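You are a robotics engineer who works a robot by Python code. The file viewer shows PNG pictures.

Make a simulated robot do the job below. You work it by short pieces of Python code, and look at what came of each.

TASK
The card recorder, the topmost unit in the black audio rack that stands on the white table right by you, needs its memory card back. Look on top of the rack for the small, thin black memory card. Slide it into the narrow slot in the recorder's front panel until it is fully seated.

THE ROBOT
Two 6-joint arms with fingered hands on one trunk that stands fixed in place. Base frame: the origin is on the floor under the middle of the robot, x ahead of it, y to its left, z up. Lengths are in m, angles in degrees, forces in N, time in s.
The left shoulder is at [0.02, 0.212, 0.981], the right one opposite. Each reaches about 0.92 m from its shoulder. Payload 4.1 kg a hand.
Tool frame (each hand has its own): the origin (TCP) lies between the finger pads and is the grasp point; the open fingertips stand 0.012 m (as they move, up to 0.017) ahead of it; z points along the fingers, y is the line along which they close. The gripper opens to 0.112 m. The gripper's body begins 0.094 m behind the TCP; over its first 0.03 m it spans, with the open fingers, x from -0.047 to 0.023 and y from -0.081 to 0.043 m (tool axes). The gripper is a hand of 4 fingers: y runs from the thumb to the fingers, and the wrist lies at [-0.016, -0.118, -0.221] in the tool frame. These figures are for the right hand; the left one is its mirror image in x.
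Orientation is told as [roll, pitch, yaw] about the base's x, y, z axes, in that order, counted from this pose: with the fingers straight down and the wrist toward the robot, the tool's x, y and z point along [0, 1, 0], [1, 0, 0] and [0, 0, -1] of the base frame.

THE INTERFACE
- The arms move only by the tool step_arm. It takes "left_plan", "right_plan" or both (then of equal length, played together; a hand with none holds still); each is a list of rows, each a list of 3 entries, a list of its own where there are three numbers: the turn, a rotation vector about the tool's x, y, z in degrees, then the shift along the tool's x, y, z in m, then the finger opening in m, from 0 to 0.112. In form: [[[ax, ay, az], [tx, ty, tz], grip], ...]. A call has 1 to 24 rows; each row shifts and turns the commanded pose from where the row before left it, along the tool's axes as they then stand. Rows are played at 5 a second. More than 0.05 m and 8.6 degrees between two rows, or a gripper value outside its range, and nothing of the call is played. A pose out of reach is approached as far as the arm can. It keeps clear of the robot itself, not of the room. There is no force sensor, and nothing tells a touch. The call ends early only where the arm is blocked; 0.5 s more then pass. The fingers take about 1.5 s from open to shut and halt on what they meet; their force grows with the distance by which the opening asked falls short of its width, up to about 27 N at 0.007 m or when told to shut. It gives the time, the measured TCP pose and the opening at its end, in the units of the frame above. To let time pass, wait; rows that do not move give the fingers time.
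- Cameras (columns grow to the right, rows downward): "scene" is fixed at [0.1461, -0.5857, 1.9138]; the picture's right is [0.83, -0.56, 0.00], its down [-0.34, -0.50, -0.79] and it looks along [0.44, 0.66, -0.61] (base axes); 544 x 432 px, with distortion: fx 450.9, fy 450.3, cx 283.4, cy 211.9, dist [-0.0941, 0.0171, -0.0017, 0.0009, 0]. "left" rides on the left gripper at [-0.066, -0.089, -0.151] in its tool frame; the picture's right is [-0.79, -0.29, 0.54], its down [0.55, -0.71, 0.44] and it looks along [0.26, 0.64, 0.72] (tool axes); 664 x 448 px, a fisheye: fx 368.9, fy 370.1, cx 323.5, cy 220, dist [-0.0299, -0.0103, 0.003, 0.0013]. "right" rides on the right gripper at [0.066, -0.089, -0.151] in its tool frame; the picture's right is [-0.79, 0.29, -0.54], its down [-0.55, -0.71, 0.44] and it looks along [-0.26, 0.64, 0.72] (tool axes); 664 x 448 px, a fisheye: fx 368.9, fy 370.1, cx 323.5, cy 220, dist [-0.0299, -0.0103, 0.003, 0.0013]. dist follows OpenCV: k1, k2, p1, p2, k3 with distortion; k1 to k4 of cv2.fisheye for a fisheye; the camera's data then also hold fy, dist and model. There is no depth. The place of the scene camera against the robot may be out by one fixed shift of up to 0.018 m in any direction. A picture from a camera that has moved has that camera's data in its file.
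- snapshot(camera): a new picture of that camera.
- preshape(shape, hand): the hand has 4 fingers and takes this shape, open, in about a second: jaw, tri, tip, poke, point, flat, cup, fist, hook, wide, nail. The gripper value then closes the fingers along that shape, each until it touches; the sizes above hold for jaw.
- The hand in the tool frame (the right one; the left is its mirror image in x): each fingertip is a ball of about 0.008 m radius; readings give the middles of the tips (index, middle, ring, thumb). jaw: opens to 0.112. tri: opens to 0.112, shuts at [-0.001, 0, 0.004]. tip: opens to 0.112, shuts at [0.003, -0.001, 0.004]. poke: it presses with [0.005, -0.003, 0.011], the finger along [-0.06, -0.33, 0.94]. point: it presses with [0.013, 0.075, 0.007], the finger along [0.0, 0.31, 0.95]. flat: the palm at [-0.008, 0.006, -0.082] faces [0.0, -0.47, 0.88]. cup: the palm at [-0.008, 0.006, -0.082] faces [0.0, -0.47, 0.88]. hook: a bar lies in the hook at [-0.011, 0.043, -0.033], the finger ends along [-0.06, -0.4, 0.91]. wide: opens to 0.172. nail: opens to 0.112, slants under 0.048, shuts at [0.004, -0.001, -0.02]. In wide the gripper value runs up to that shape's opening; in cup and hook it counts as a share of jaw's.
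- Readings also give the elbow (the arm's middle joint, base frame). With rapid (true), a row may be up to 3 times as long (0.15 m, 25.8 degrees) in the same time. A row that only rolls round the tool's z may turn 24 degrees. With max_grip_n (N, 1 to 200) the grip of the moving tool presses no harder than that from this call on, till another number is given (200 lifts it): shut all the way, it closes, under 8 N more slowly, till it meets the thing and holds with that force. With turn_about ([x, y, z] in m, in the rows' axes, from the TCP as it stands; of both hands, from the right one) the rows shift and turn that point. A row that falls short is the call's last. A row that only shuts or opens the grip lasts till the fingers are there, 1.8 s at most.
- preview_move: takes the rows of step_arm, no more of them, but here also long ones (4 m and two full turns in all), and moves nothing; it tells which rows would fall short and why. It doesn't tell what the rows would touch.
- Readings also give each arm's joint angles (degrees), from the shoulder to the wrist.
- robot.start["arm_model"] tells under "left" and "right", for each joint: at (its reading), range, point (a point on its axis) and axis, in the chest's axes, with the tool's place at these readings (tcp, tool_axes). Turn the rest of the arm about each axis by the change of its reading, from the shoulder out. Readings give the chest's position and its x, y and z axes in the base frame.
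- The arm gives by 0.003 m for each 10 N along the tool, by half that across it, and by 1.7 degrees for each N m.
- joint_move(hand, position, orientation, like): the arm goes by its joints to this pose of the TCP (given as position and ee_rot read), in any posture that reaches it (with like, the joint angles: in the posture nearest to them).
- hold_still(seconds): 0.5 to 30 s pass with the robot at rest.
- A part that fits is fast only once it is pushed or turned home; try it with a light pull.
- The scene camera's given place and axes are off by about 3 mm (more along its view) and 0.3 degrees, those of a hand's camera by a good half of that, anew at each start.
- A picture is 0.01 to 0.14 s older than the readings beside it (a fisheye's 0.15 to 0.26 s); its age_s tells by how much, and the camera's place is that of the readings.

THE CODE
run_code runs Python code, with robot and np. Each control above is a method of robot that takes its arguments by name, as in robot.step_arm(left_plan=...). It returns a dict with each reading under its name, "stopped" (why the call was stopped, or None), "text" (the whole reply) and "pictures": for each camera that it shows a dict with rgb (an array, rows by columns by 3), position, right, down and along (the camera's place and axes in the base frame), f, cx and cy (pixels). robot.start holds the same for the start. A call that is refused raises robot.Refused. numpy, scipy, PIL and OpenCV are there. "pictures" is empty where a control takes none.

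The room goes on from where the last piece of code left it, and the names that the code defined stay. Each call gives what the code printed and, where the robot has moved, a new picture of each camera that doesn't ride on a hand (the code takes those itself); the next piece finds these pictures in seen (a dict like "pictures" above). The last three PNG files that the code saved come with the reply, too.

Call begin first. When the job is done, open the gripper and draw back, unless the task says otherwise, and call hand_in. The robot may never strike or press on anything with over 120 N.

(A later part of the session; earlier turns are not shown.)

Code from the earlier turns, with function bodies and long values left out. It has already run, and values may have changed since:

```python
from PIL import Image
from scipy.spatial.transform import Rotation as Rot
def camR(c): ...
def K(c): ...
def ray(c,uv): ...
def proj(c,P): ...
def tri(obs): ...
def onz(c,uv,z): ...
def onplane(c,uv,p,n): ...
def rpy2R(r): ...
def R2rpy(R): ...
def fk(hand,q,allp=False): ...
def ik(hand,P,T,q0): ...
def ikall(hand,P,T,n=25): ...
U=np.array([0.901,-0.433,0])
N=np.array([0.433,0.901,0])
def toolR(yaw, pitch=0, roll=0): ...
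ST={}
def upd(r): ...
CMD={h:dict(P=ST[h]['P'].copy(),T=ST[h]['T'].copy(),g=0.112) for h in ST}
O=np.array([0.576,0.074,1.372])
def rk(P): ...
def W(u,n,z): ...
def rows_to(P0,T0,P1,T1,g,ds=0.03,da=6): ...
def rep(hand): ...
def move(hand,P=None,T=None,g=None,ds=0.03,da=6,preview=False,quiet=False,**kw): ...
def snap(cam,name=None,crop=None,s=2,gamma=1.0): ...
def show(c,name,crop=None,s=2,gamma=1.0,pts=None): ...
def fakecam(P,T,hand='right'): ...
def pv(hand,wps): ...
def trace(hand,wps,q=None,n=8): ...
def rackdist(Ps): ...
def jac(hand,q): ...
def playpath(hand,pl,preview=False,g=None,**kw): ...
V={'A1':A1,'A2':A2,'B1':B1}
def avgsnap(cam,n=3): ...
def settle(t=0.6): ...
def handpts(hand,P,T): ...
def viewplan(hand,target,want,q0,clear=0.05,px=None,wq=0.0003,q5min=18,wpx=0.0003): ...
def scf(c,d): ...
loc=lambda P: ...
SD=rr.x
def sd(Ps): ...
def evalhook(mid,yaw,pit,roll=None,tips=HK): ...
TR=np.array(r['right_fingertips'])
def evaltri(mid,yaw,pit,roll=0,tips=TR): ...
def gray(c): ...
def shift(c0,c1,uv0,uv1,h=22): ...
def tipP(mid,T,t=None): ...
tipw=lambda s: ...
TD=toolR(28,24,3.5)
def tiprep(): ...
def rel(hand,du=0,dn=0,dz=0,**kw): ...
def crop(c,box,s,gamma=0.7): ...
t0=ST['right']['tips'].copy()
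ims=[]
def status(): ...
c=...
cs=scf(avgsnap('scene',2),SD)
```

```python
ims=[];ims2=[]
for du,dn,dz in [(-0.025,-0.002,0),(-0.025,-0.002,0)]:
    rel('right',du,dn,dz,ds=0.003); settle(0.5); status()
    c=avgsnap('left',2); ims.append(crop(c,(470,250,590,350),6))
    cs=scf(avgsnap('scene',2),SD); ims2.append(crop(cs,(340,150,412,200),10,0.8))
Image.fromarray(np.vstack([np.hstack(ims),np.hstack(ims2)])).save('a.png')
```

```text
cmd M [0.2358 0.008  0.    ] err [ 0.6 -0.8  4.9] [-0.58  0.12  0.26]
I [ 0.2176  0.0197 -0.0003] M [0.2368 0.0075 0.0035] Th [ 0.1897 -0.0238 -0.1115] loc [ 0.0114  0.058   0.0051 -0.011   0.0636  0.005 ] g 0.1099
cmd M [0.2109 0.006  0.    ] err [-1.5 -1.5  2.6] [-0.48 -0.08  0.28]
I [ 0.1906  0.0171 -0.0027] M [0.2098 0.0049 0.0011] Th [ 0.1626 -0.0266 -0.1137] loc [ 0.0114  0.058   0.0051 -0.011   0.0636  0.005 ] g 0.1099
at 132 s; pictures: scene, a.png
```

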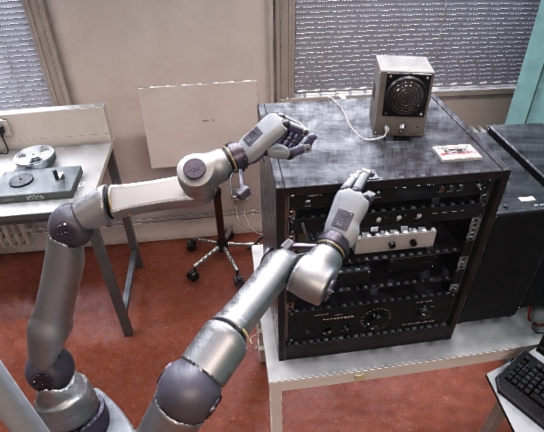

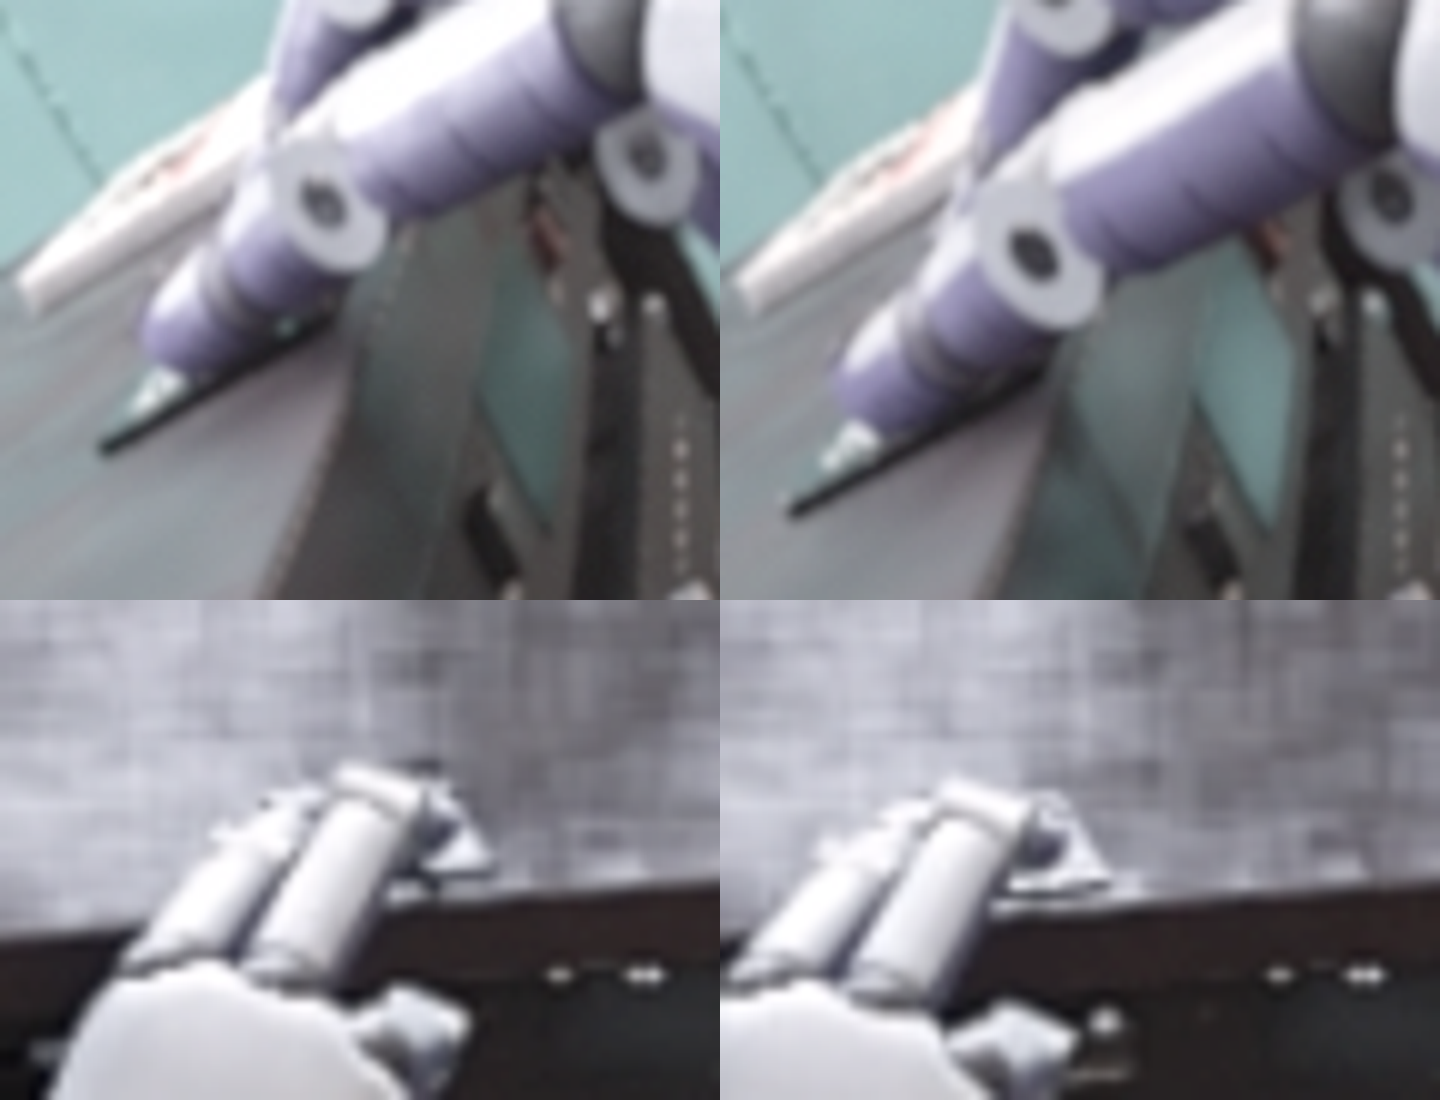

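```python
rel('right',-0.022,-0.001,0,ds=0.003); settle(0.5); status()
rel('right',-0.020,-0.001,0,ds=0.003); settle(0.5); status()
ca=avgsnap('left',2)
rel('right',0,0,0.014,ds=0.003); settle(0.8); status()
cb=avgsnap('left',2)
show(cb,'a.png',(450,250,590,370),8,0.7)
cs=scf(avgsnap('scene',2),SD); show(cs,'b.png',(320,150,400,205),10,0.8)
```

```text
cmd M [0.1889 0.005  0.    ] err [-0.8 -0.8  3.2] [-0.58 -0.18  0.27]
I [ 0.1698  0.0161 -0.0007] M [0.1885 0.0044 0.0018] Th [ 0.1414 -0.0269 -0.1132] loc [ 0.0107  0.0592  0.0044 -0.011   0.0636  0.005 ] g 0.11
cmd M [0.1689 0.004  0.    ] err [-1.4 -1.   3.7] [-0.5  -0.17  0.36]
I [ 0.1496  0.0154 -0.0023] M [0.1681 0.0033 0.0022] Th [ 0.1207 -0.028  -0.1126] loc [ 0.0107  0.0575  0.0056 -0.011   0.0636  0.005 ] g 0.1106
cmd M [0.1689 0.004  0.014 ] err [-1.3 -1.9  0.2] [0.06 0.05 0.03]
I [0.1494 0.0162 0.0138] M [0.1681 0.0031 0.0125] Th [ 0.1207 -0.0296 -0.1019] loc [ 0.0119  0.0631  0.004  -0.011   0.0636  0.005 ] g 0.1119
at 139 s; pictures: scene, a.png, b.png
```

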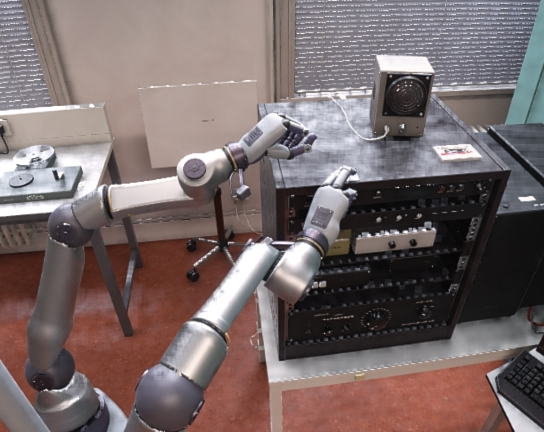

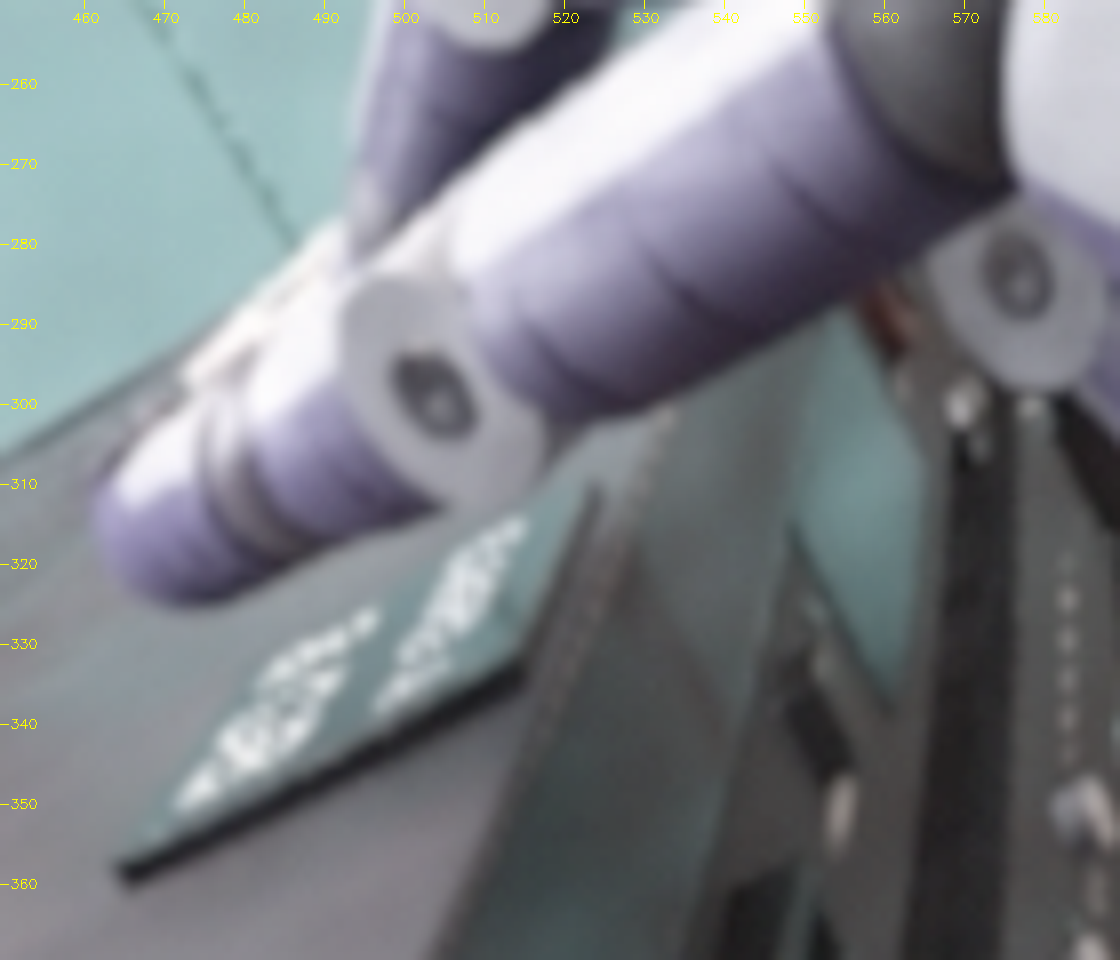

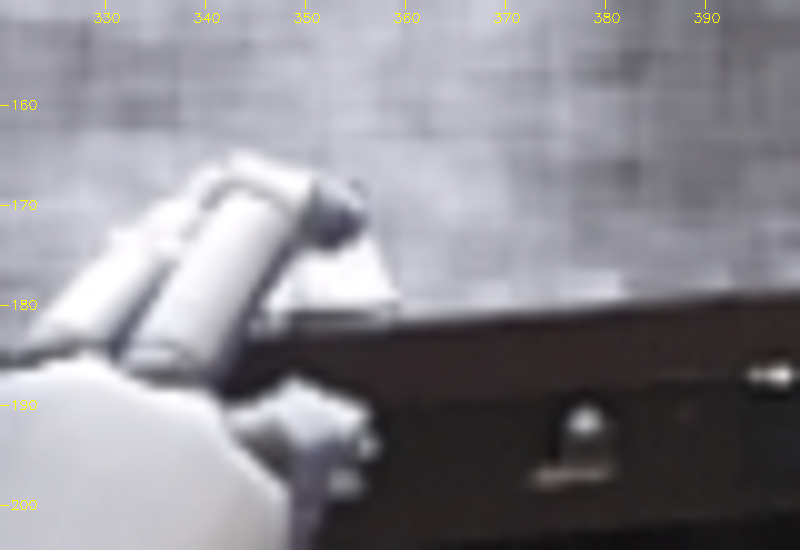

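```python
for zc in (1.366,1.3645):
    print(zc,[rk(onz(cb,uv,zc))[:2] for uv in [(463.5,357),(514.5,331),(523.5,309.5)]],'edge',[rk(onz(cb,uv,zc-0.0033))[:2] for uv in [(503,368),(518,335),(529,312)]])
for yaw in (35,40,45,50): evaltri(W(0.17,0.018,0.0),yaw,24,2.0)
for u in (0.16,0.165):
  for yaw in (58,61,64.3):
    q,e=ik('right',W(u,-0.019,-0.01),toolR(yaw),[-12,51,0,48,-55,-53,46]); print(u,yaw,np.round(q),round(e,4))
```

```text
1.366 [array([0.1449, 0.0362]), array([ 0.1422, -0.0015]), array([ 0.184, -0.001])] edge [array([ 0.0993, -0.0019]), array([ 0.1425, -0.0021]), array([ 0.1827, -0.0039])]
1.3645 [array([0.1512, 0.0394]), array([0.1484, 0.0005]), array([0.1915, 0.001 ])] edge [array([ 0.1039, -0.    ]), array([ 0.1483, -0.0002]), array([ 0.1897, -0.002 ])]
35 24 q [-26.  32.   0.  76. -28. -22.  12.] e 0.0 det -0.0194 I [ 0.1495  0.0293 -0.0012] thumb [ 0.1301 -0.021  -0.1166] cam 0.112
40 24 q [-22.  33.   0.  76. -46. -26.  29.] e 0.0 det -0.0228 I [ 0.1486  0.0275 -0.0012] thumb [ 0.1337 -0.0243 -0.1166] cam 0.126
45 24 q [-18.  34.   0.  74. -60. -32.  43.] e 0.0 det -0.0251 I [ 0.1478  0.0256 -0.0012] thumb [ 0.1375 -0.0273 -0.1166] cam 0.140
50 24 q [-15.  37.   0.  69. -72. -37.  55.] e 0.0 det -0.0263 I [ 0.1472  0.0237 -0.0012] thumb [ 0.1416 -0.0299 -0.1166] cam 0.152
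0.16 58 [-12.  48.   0.  55. -58. -60.  50.] 0.0
0.16 61 [-11.  51.   0.  49. -62. -61.  56.] 0.0
0.16 64.3 [-10.  56.   0.  39. -66. -62.  65.] 0.0
0.165 58 [-12.  49.   0.  52. -59. -60.  52.] 0.0
0.165 61 [-11.  53.   0.  45. -63. -61.  58.] 0.0
0.165 64.3 [-10.  59.   0.  32. -68. -61.  69.] 0.0
at 139 s; pictures: none, as the robot has not moved
```

```python
TD2=toolR(47,24,2.0)
move('right',tipP(W(0.173,0.004,0.02),TD),TD,quiet=True)
move('right',tipP(W(0.173,0.019,0.018),TD2),TD2,ds=0.008,da=3,quiet=True); settle(0.5); status()
move('right',tipP(W(0.173,0.019,0.004),TD2),TD2,ds=0.004,quiet=True); settle(0.5); status()
ims=[crop(avgsnap('left',2),(440,270,560,370),6)]
move('right',tipP(W(0.173,0.019,-0.001),TD2),TD2,ds=0.001,quiet=True); settle(0.8); status()
ims.append(crop(avgsnap('left',2),(440,270,560,370),6))
Image.fromarray(np.hstack(ims)).save('a.png')
cs=scf(avgsnap('scene',2),SD); show(cs,'b.png',(320,150,400,205),10,0.8)
```

```text
cmd M [0.1729 0.019  0.018 ] err [-1.1  0.5 -0.4] [0.1  0.09 0.29]
I [0.1502 0.0266 0.0166] M [0.1723 0.0206 0.0158] Th [ 0.1407 -0.0269 -0.099 ] loc [ 0.0119  0.0631  0.004  -0.011   0.0636  0.005 ] g 0.1119
cmd M [0.1729 0.019  0.004 ] err [-1.9  0.2 -1.1] [0.1  0.09 0.29]
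I [0.1494 0.0263 0.0019] M [0.1715 0.0203 0.0011] Th [ 0.1398 -0.0272 -0.1137] loc [ 0.0119  0.0631  0.004  -0.011   0.0636  0.005 ] g 0.1119
cmd M [ 0.1729  0.019  -0.001 ] err [-0.8 -0.7  1.5] [-0.09  0.17  0.19]
I [0.1499 0.025  0.0006] M [ 0.1716  0.0185 -0.0009] Th [ 0.1411 -0.0279 -0.1161] loc [ 0.0122  0.0639  0.0032 -0.0104  0.0635  0.004 ] g 0.1095
at 146 s; pictures: scene, a.png, b.png
```

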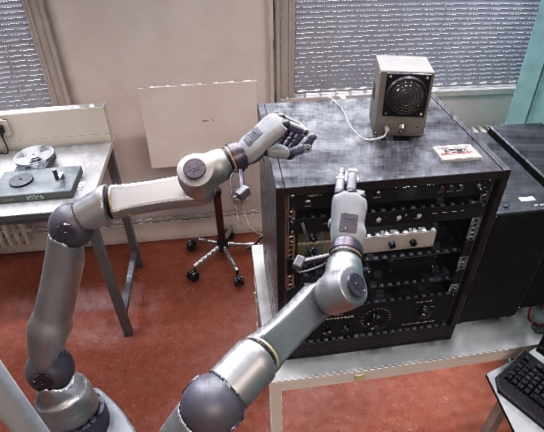

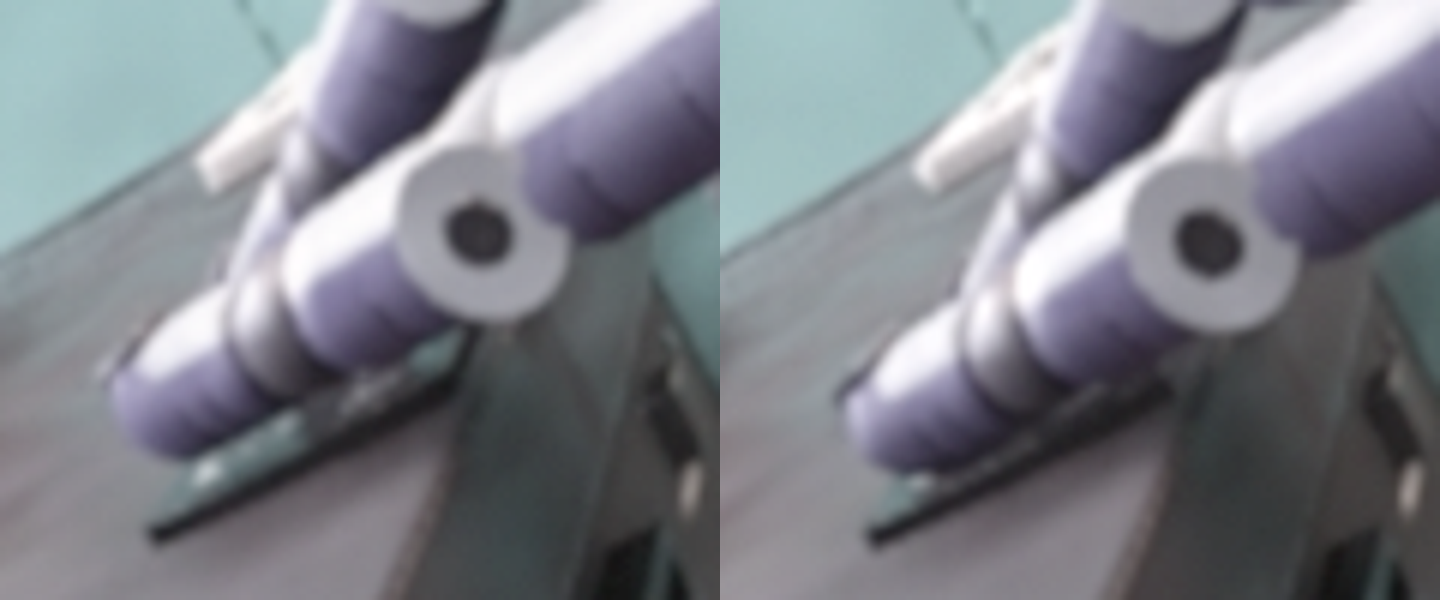

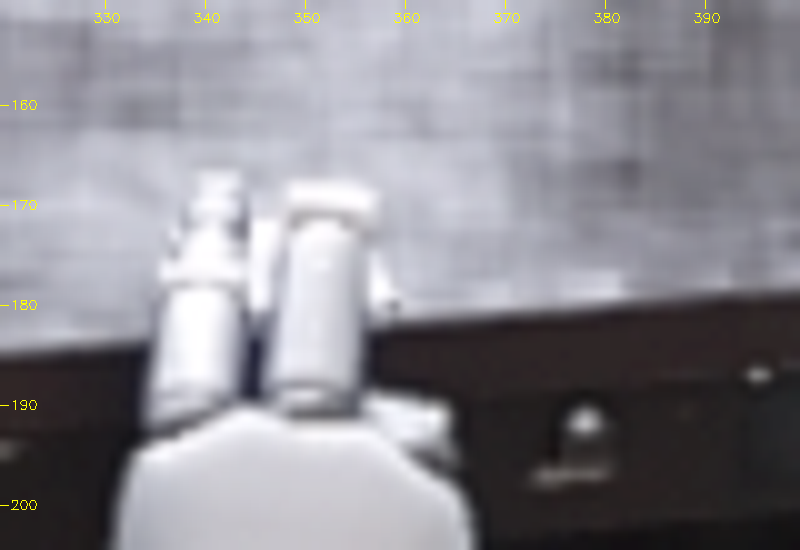

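```python
rel('right',0,-0.012,-0.0003,ds=0.0015); settle(0.6); status()
c=avgsnap('left',3); show(c,'a.png',(460,285,570,375),10,0.6)
cr=avgsnap('right',2); uv=proj(cr,W(0.163,-0.012,-0.008)); show(cr,'b.png',(uv[0]-70,uv[1]-60,uv[0]+70,uv[1]+60),8,0.6)
```

```text
cmd M [ 0.1729  0.007  -0.0013] err [-0.4 -0.7  1.8] [-0.19  0.17  0.18]
I [0.1501 0.0128 0.0004] M [ 0.172   0.0064 -0.0008] Th [ 0.1416 -0.0398 -0.1162] loc [ 0.0124  0.0636  0.0032 -0.0104  0.0635  0.004 ] g 0.109
at 148 s; pictures: scene, a.png, b.png
```

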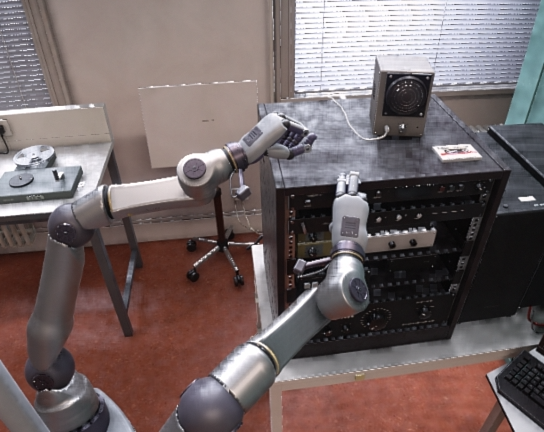

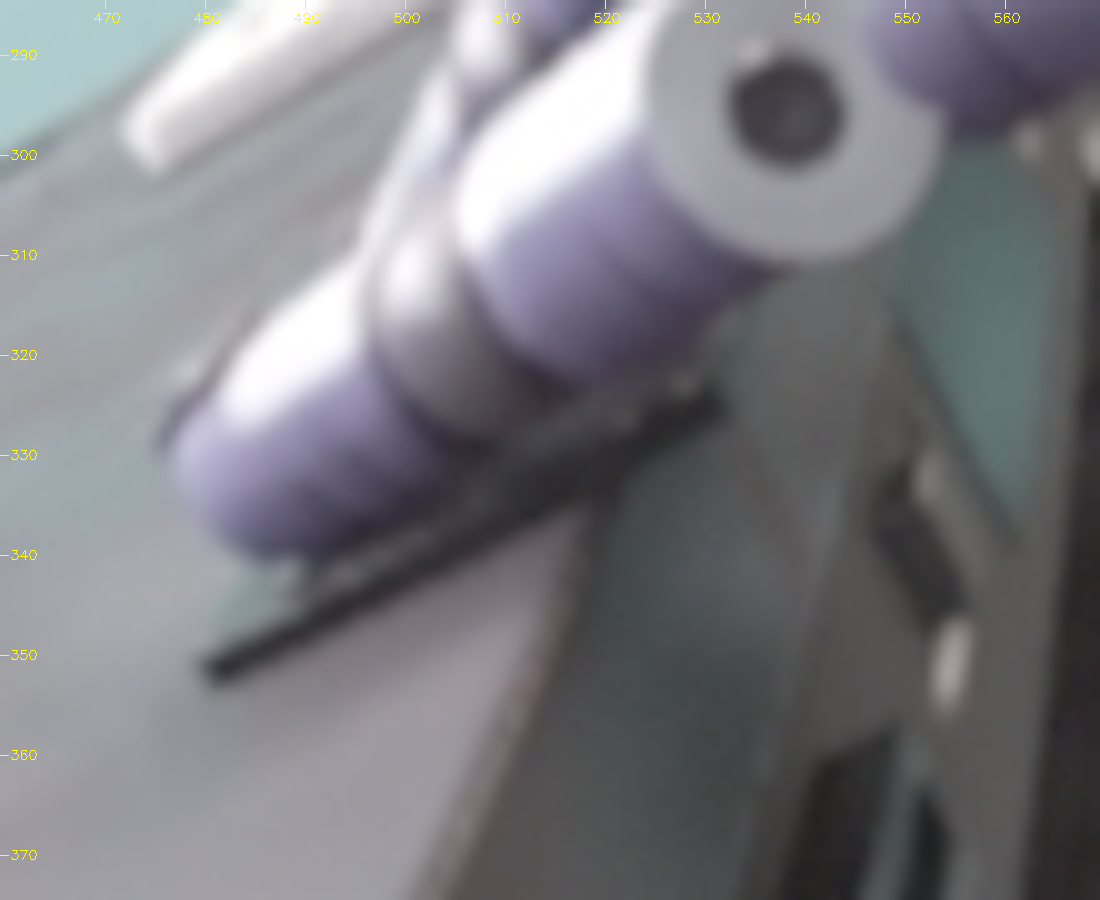

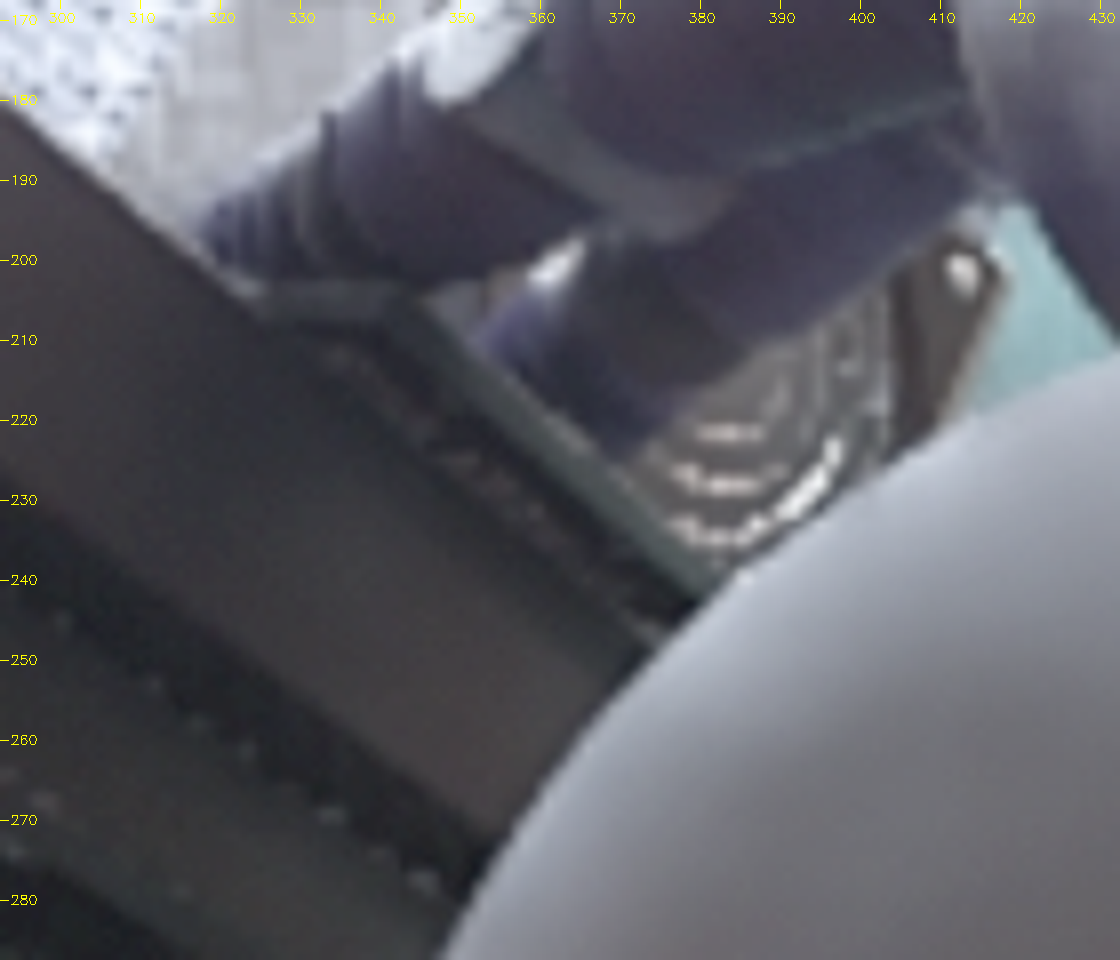

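```python
print([rk(onz(c,uv,1.3627))[:2] for uv in [(481,353.5),(532,326),(516,336),(519.5,334)]])
rel('right',0,-0.0045,0,ds=0.0015); settle(0.6); status()
c=avgsnap('left',3); show(c,'a.png',(460,285,570,375),10,0.6)
cr=avgsnap('right',2); uv=proj(cr,W(0.163,-0.012,-0.008)); show(cr,'b.png',(uv[0]-70,uv[1]-60,uv[0]+70,uv[1]+60),8,0.6)
```

```text
[array([0.1454, 0.0252]), array([ 0.1444, -0.0114]), array([ 0.1427, -0.0006]), array([ 0.1428, -0.003 ])]
cmd M [ 0.1729  0.0025 -0.0013] err [-0.8 -0.1  5.8] [-0.6   0.18  0.23]
I [ 0.1514  0.0081 -0.0011] M [0.1717 0.0019 0.0023] Th [ 0.1413 -0.0432 -0.1123] loc [ 0.0104  0.0585  0.0055 -0.0107  0.0624  0.0042] g 0.11
at 150 s; pictures: scene, a.png, b.png
```

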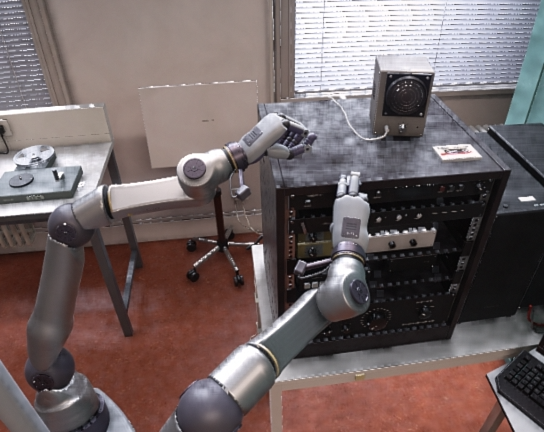

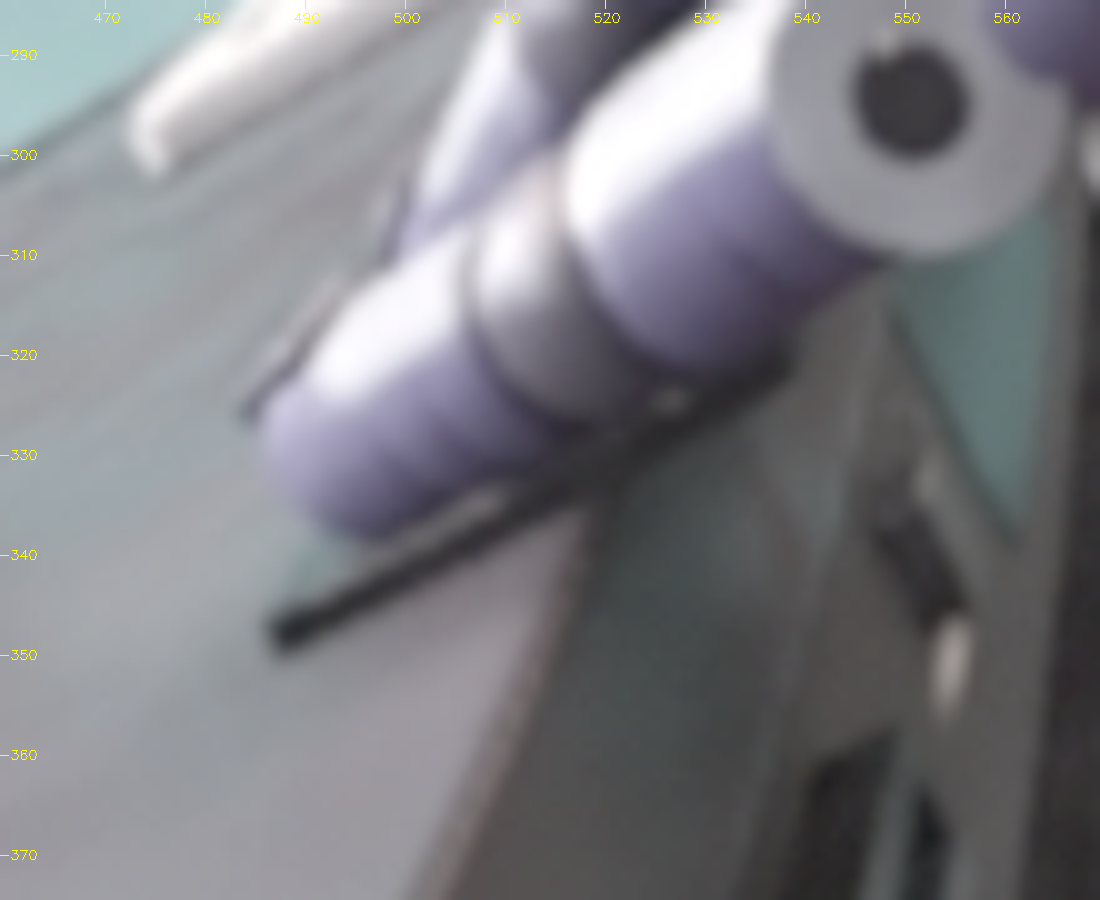

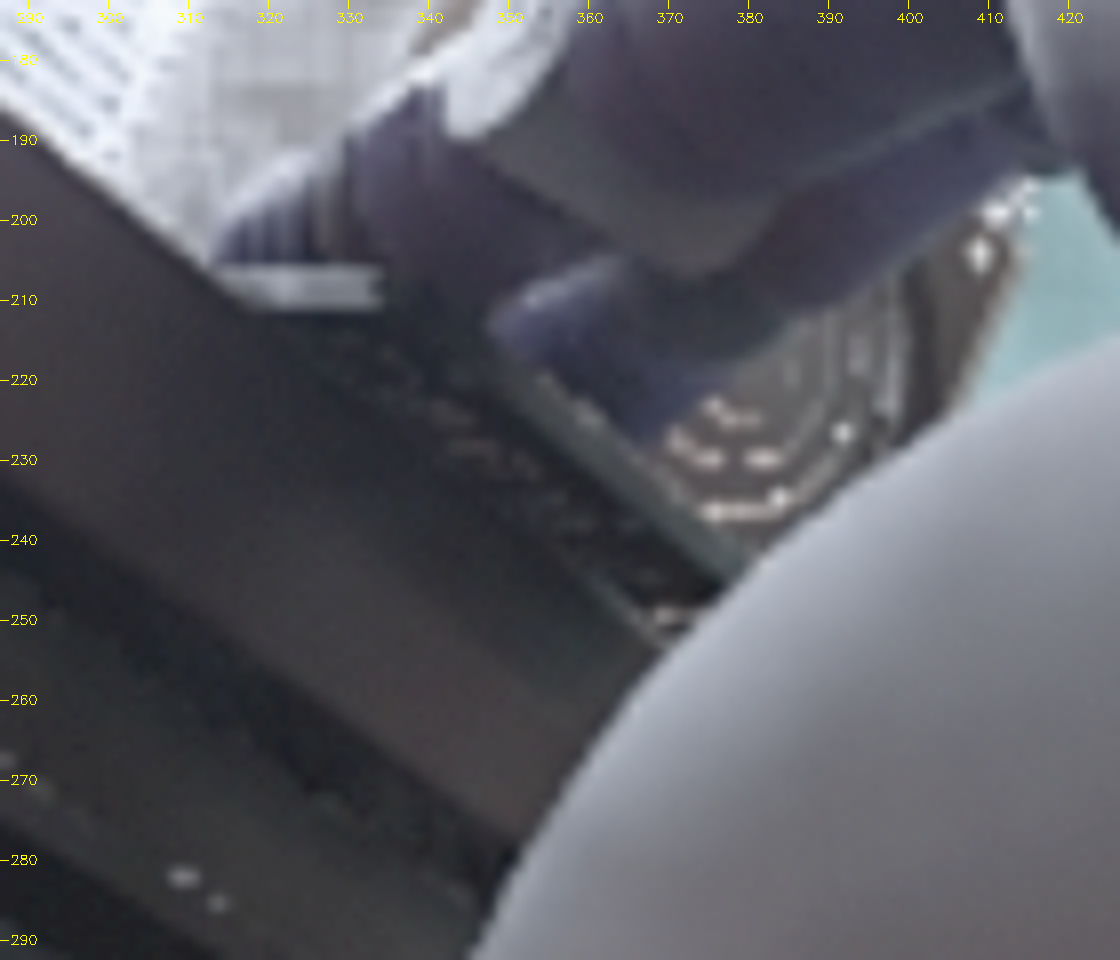

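```python
rel('right',0,0.0003,0.008,ds=0.001); settle(0.6); status()
c1=avgsnap('left',2)
rel('right',0,0,0.014,ds=0.002); settle(0.6); status()
c=avgsnap('left',3); show(c,'a.png',(460,285,570,375),10,0.6); show(c1,'c.png',(460,285,570,375),6,0.6)
cr=avgsnap('right',2); uv=proj(cr,W(0.163,-0.012,-0.008)); show(cr,'b.png',(uv[0]-70,uv[1]-60,uv[0]+70,uv[1]+60),8,0.6)
```

```text
cmd M [0.1729 0.0028 0.0067] err [-0.   1.1  1.9] [-0.3   0.18  0.22]
I [ 0.1514  0.0084 -0.0004] M [0.1734 0.0038 0.0073] Th [ 0.1419 -0.0421 -0.1081] loc [ 0.0106  0.0548  0.0054 -0.0114  0.0636  0.0042] g 0.1097
cmd M [0.1729 0.0028 0.0207] err [-1.7 -0.6 -0.9] [ 0.09 -0.21  0.33]
I [0.1492 0.0098 0.0186] M [0.1719 0.0024 0.0183] Th [ 0.14   -0.0441 -0.0968] loc [ 0.0124  0.063   0.0043 -0.0114  0.0636  0.0042] g 0.107
at 155 s; pictures: scene, a.png, c.png, b.png
```

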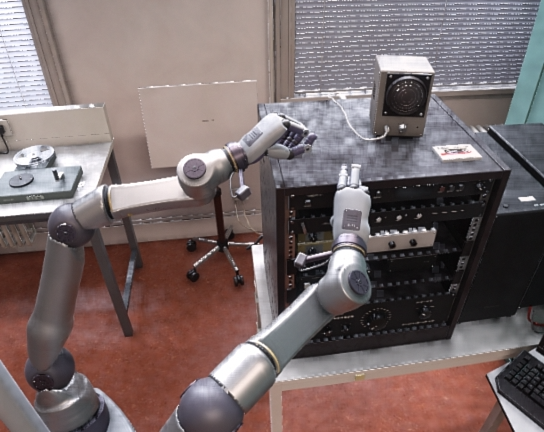

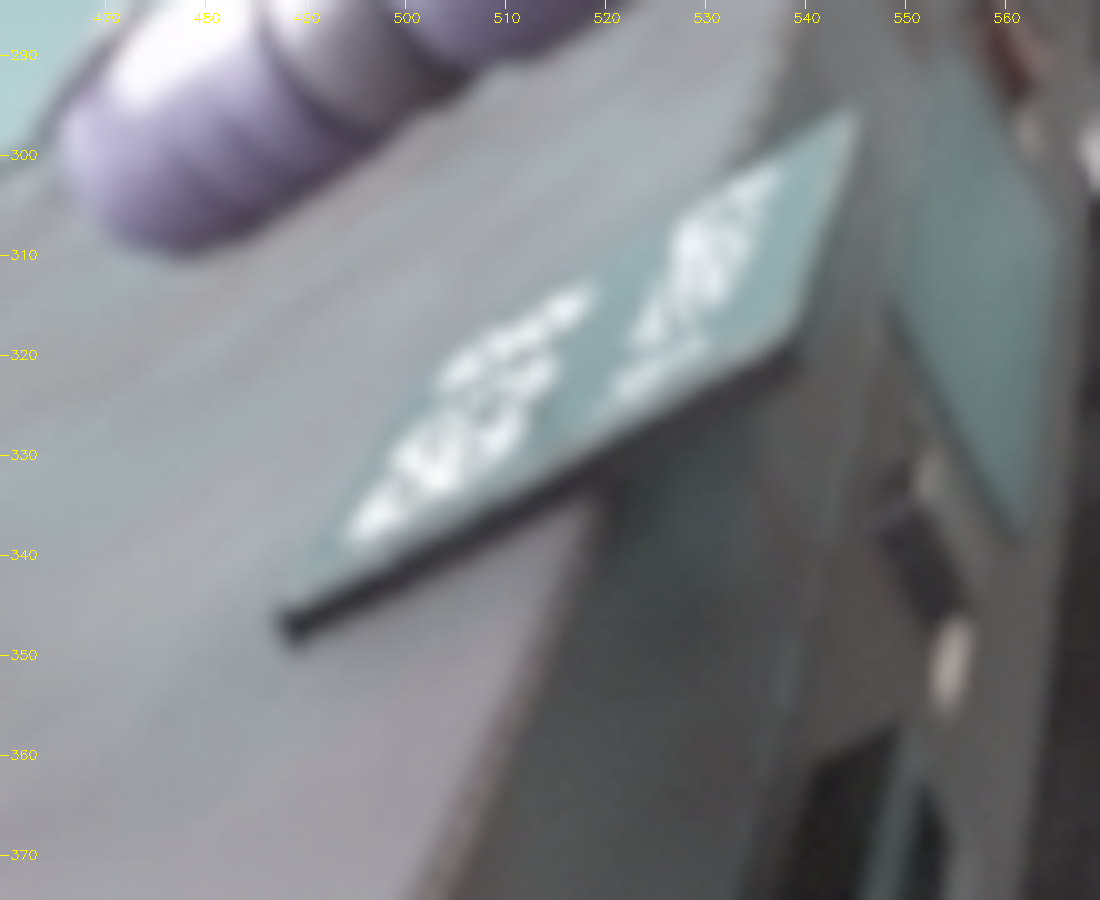

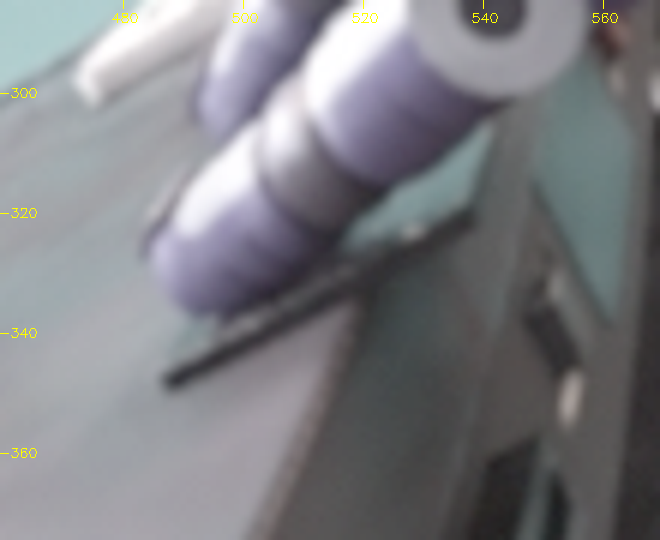

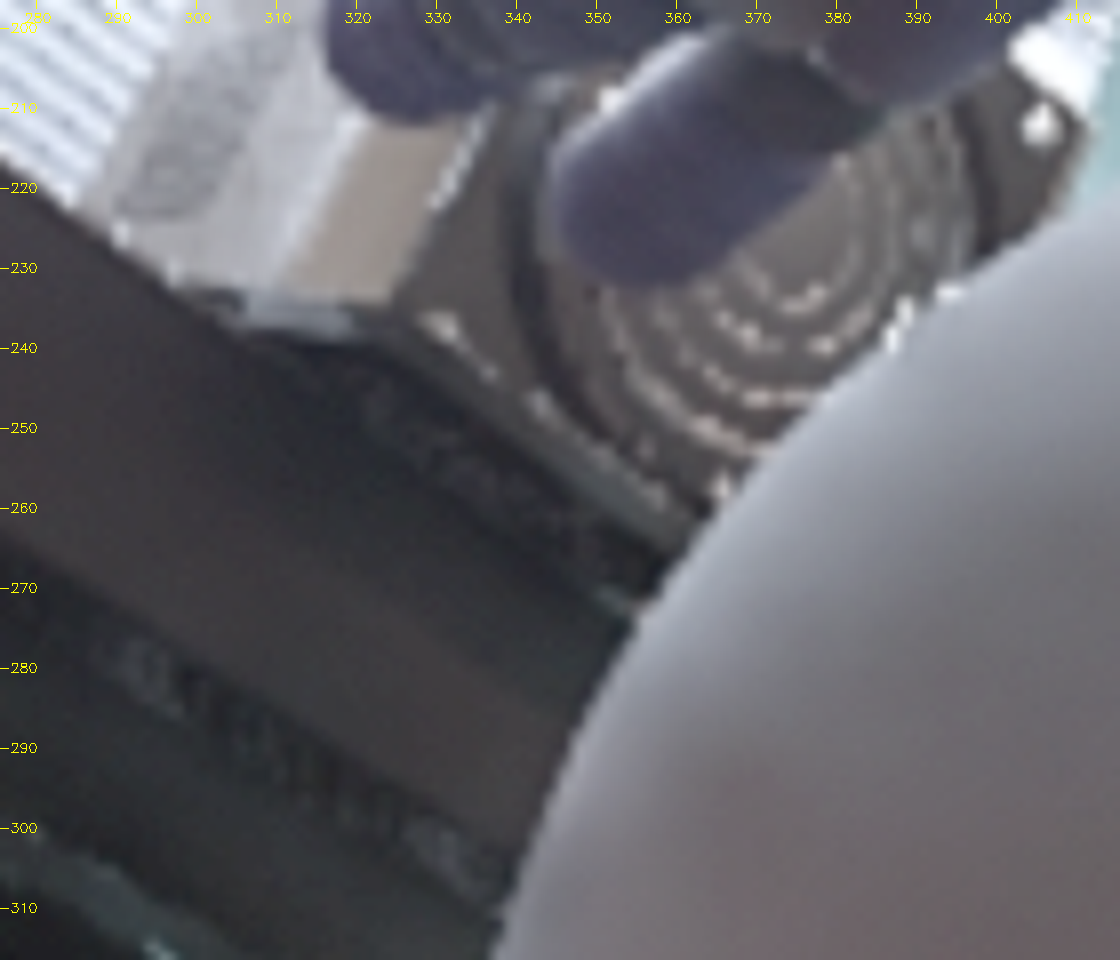

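```python
print([rk(onz(c,uv,1.366))[:2] for uv in [(487.5,345.5),(539,317.5),(545,295)]],[rk(onz(c,uv,1.3627))[:2] for uv in [(502.5,373),(517.5,336),(535,297)]])
CL_before=c
rel('right',0,-0.06,0.0,ds=0.01)
TP=toolR(62,0)
move('right',W(0.165,-0.075,-0.04),TP,ds=0.01,da=4)
move('right',g=0.02,quiet=True); settle(0.8)
move('right',W(0.165,-0.05,-0.009),TP,ds=0.008); settle(0.6); tiprep(); print(ST['right']['tips'])
c=avgsnap('left',3); show(c,'a.png',(470,210,664,400),6,0.6,proj(c,tipw(ST['right'])))
cr=avgsnap('right',3); V['A8']=cr; show(cr,'b.png',(170,220,370,400),6,0.6,proj(cr,tipw(ST['right'])))
```

```text
[array([0.1428, 0.0178]), array([ 0.1401, -0.0184]), array([ 0.1867, -0.0183])] [array([ 0.0927, -0.0031]), array([ 0.1409, -0.0019]), array([ 0.2184, -0.0044])]
right P [ 0.6902 -0.0643  1.3299] rk [ 0.1628 -0.0752 -0.0421] err mm [-2.   0.7 -2.1] rot err [0.3  0.03 0.1 ] g 0.107 q [ -5.7  44.4   0.   64.5 -61.  -70.8  51.5]
right P [ 0.7012 -0.0414  1.3623] rk [ 0.1628 -0.0498 -0.0097] err mm [-1.8  1.1 -0.7] rot err [0.27 0.13 0.2 ] g 0.0205 q [ -8.6  48.    0.   53.2 -62.5 -64.7  57.4]
I [ 0.1546 -0.0445  0.008 ] M [ 0.1737 -0.0455  0.0076] Th [ 0.1625 -0.0468 -0.0267] loc [ 0.0084  0.0177  0.0049 -0.0107  0.0173  0.0047] g 0.0205
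[[ 0.0084  0.0177  0.0049]
 [-0.0107  0.0173  0.0047]
 [-0.0266 -0.0226 -0.0456]
 [ 0.0003 -0.017   0.0028]]
at 164 s; pictures: scene, a.png, b.png
```

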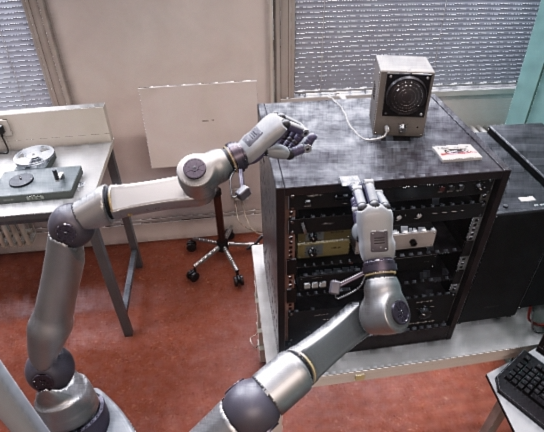

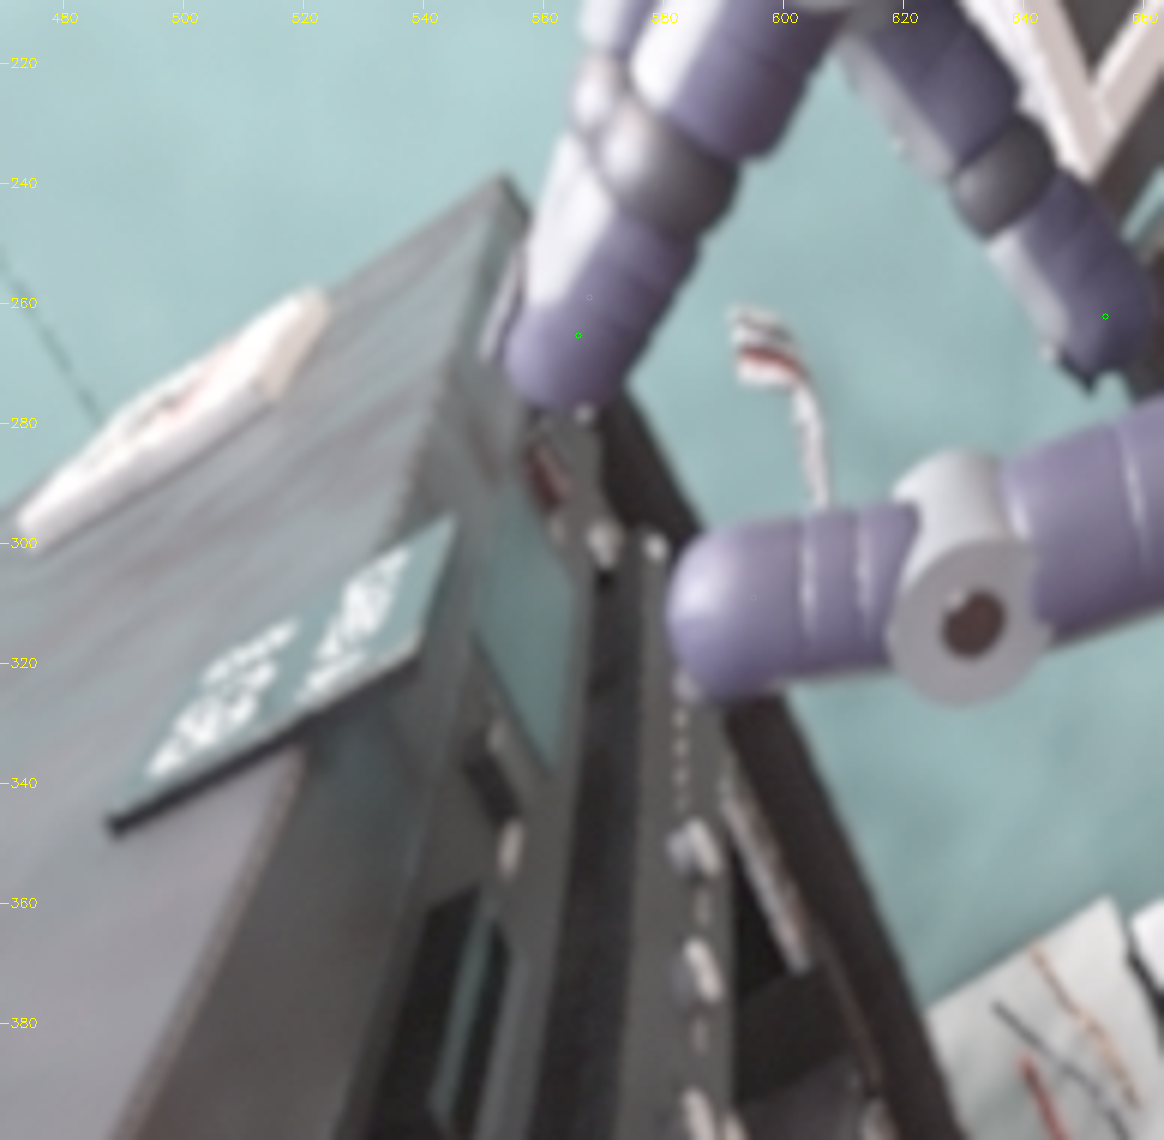

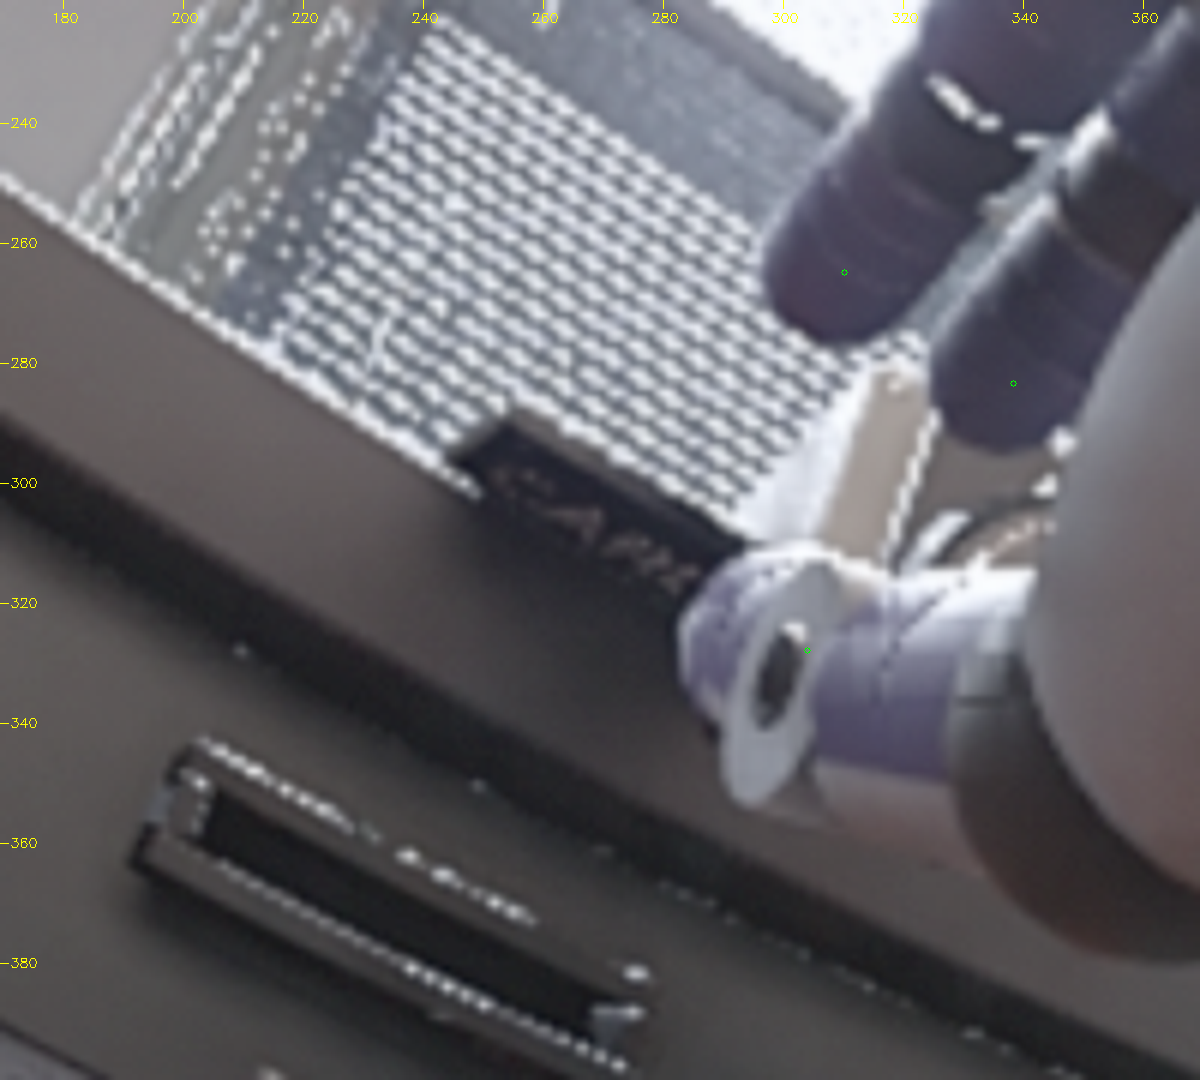

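```python
onu=lambda c,uv,u: rk(onplane(c,uv,W(u,0,0),U))
onn=lambda c,uv,n: rk(onplane(c,uv,W(0,n,0),N))
print('index',onu(c,(564.7,266.3),0.1546),'thumb',onu(c,(594,311.5),0.1625))
print('card rear-left top',onu(c,(539,317.5),0.141),'rear-right top',onu(c,(545,295),0.184),'far-left top',onu(c,(487.5,345.5),0.1415),'far-left bottom',onu(c,(489,349.5),0.1415),'face top',onu(c,(520.5,335),0.141))
p,e=tri([(c,(539,317.5)),(cr,(254,286.5))]); print(rk(p),e)
print('right cam',rk(onz(cr,(254,286.5),1.365)),rk(onz(cr,(293,307),1.365)),onn(cr,(254,286.5),-0.020))
```

```text
index [ 0.1545 -0.0436  0.0081] thumb [ 0.1624 -0.0456 -0.0276]
card rear-left top [ 0.1409 -0.0184 -0.0062] rear-right top [ 0.1839 -0.019  -0.0054] far-left top [ 0.1414  0.0171 -0.0057] far-left bottom [ 0.1414  0.0175 -0.0083] face top [ 0.1409 -0.0039 -0.0097]
[ 0.1393 -0.0183 -0.0064] [[-0.1, 1.3], [1.0, -0.8]]
right cam [ 0.1391 -0.018  -0.007 ] [ 0.1635 -0.0221 -0.007 ] [ 0.1386 -0.02   -0.008 ]
at 164 s; pictures: none, as the robot has not moved
```

```python
move('right',g=0.013,quiet=True); settle(0.6)
rel('right',-0.001,0.016,0.002,ds=0.004); settle(0.5); tiprep()
rel('right',0,0.011,0,ds=0.002); settle(0.5); tiprep(); rep('right')
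c=avgsnap('left',3); show(c,'a.png',(480,250,620,370),8,0.6,proj(c,tipw(ST['right'])))
cr=avgsnap('right',3); show(cr,'b.png',(230,230,370,370),7,0.6,proj(cr,tipw(ST['right'])))
```

```text
I [ 0.1564 -0.0299  0.0052] M [ 0.1751 -0.0303  0.0053] Th [ 0.1633 -0.0314 -0.0234] loc [ 0.0072  0.0136  0.0042 -0.0115  0.0138  0.0045] g 0.0131
I [ 0.1573 -0.0191  0.006 ] M [ 0.176  -0.0196  0.0062] Th [ 0.1642 -0.0207 -0.0225] loc [ 0.0072  0.0136  0.0042 -0.0115  0.0138  0.0045] g 0.0131
right P [ 0.7139 -0.0184  1.3644] rk [ 0.1643 -0.0235 -0.0076] err mm [ 0.1 -0.7 -0.6] rot err [0.29 0.09 0.  ] g 0.0131 q [-10.4  52.9   0.   44.2 -63.6 -61.3  60.5]
at 169 s; pictures: scene, a.png, b.png
```

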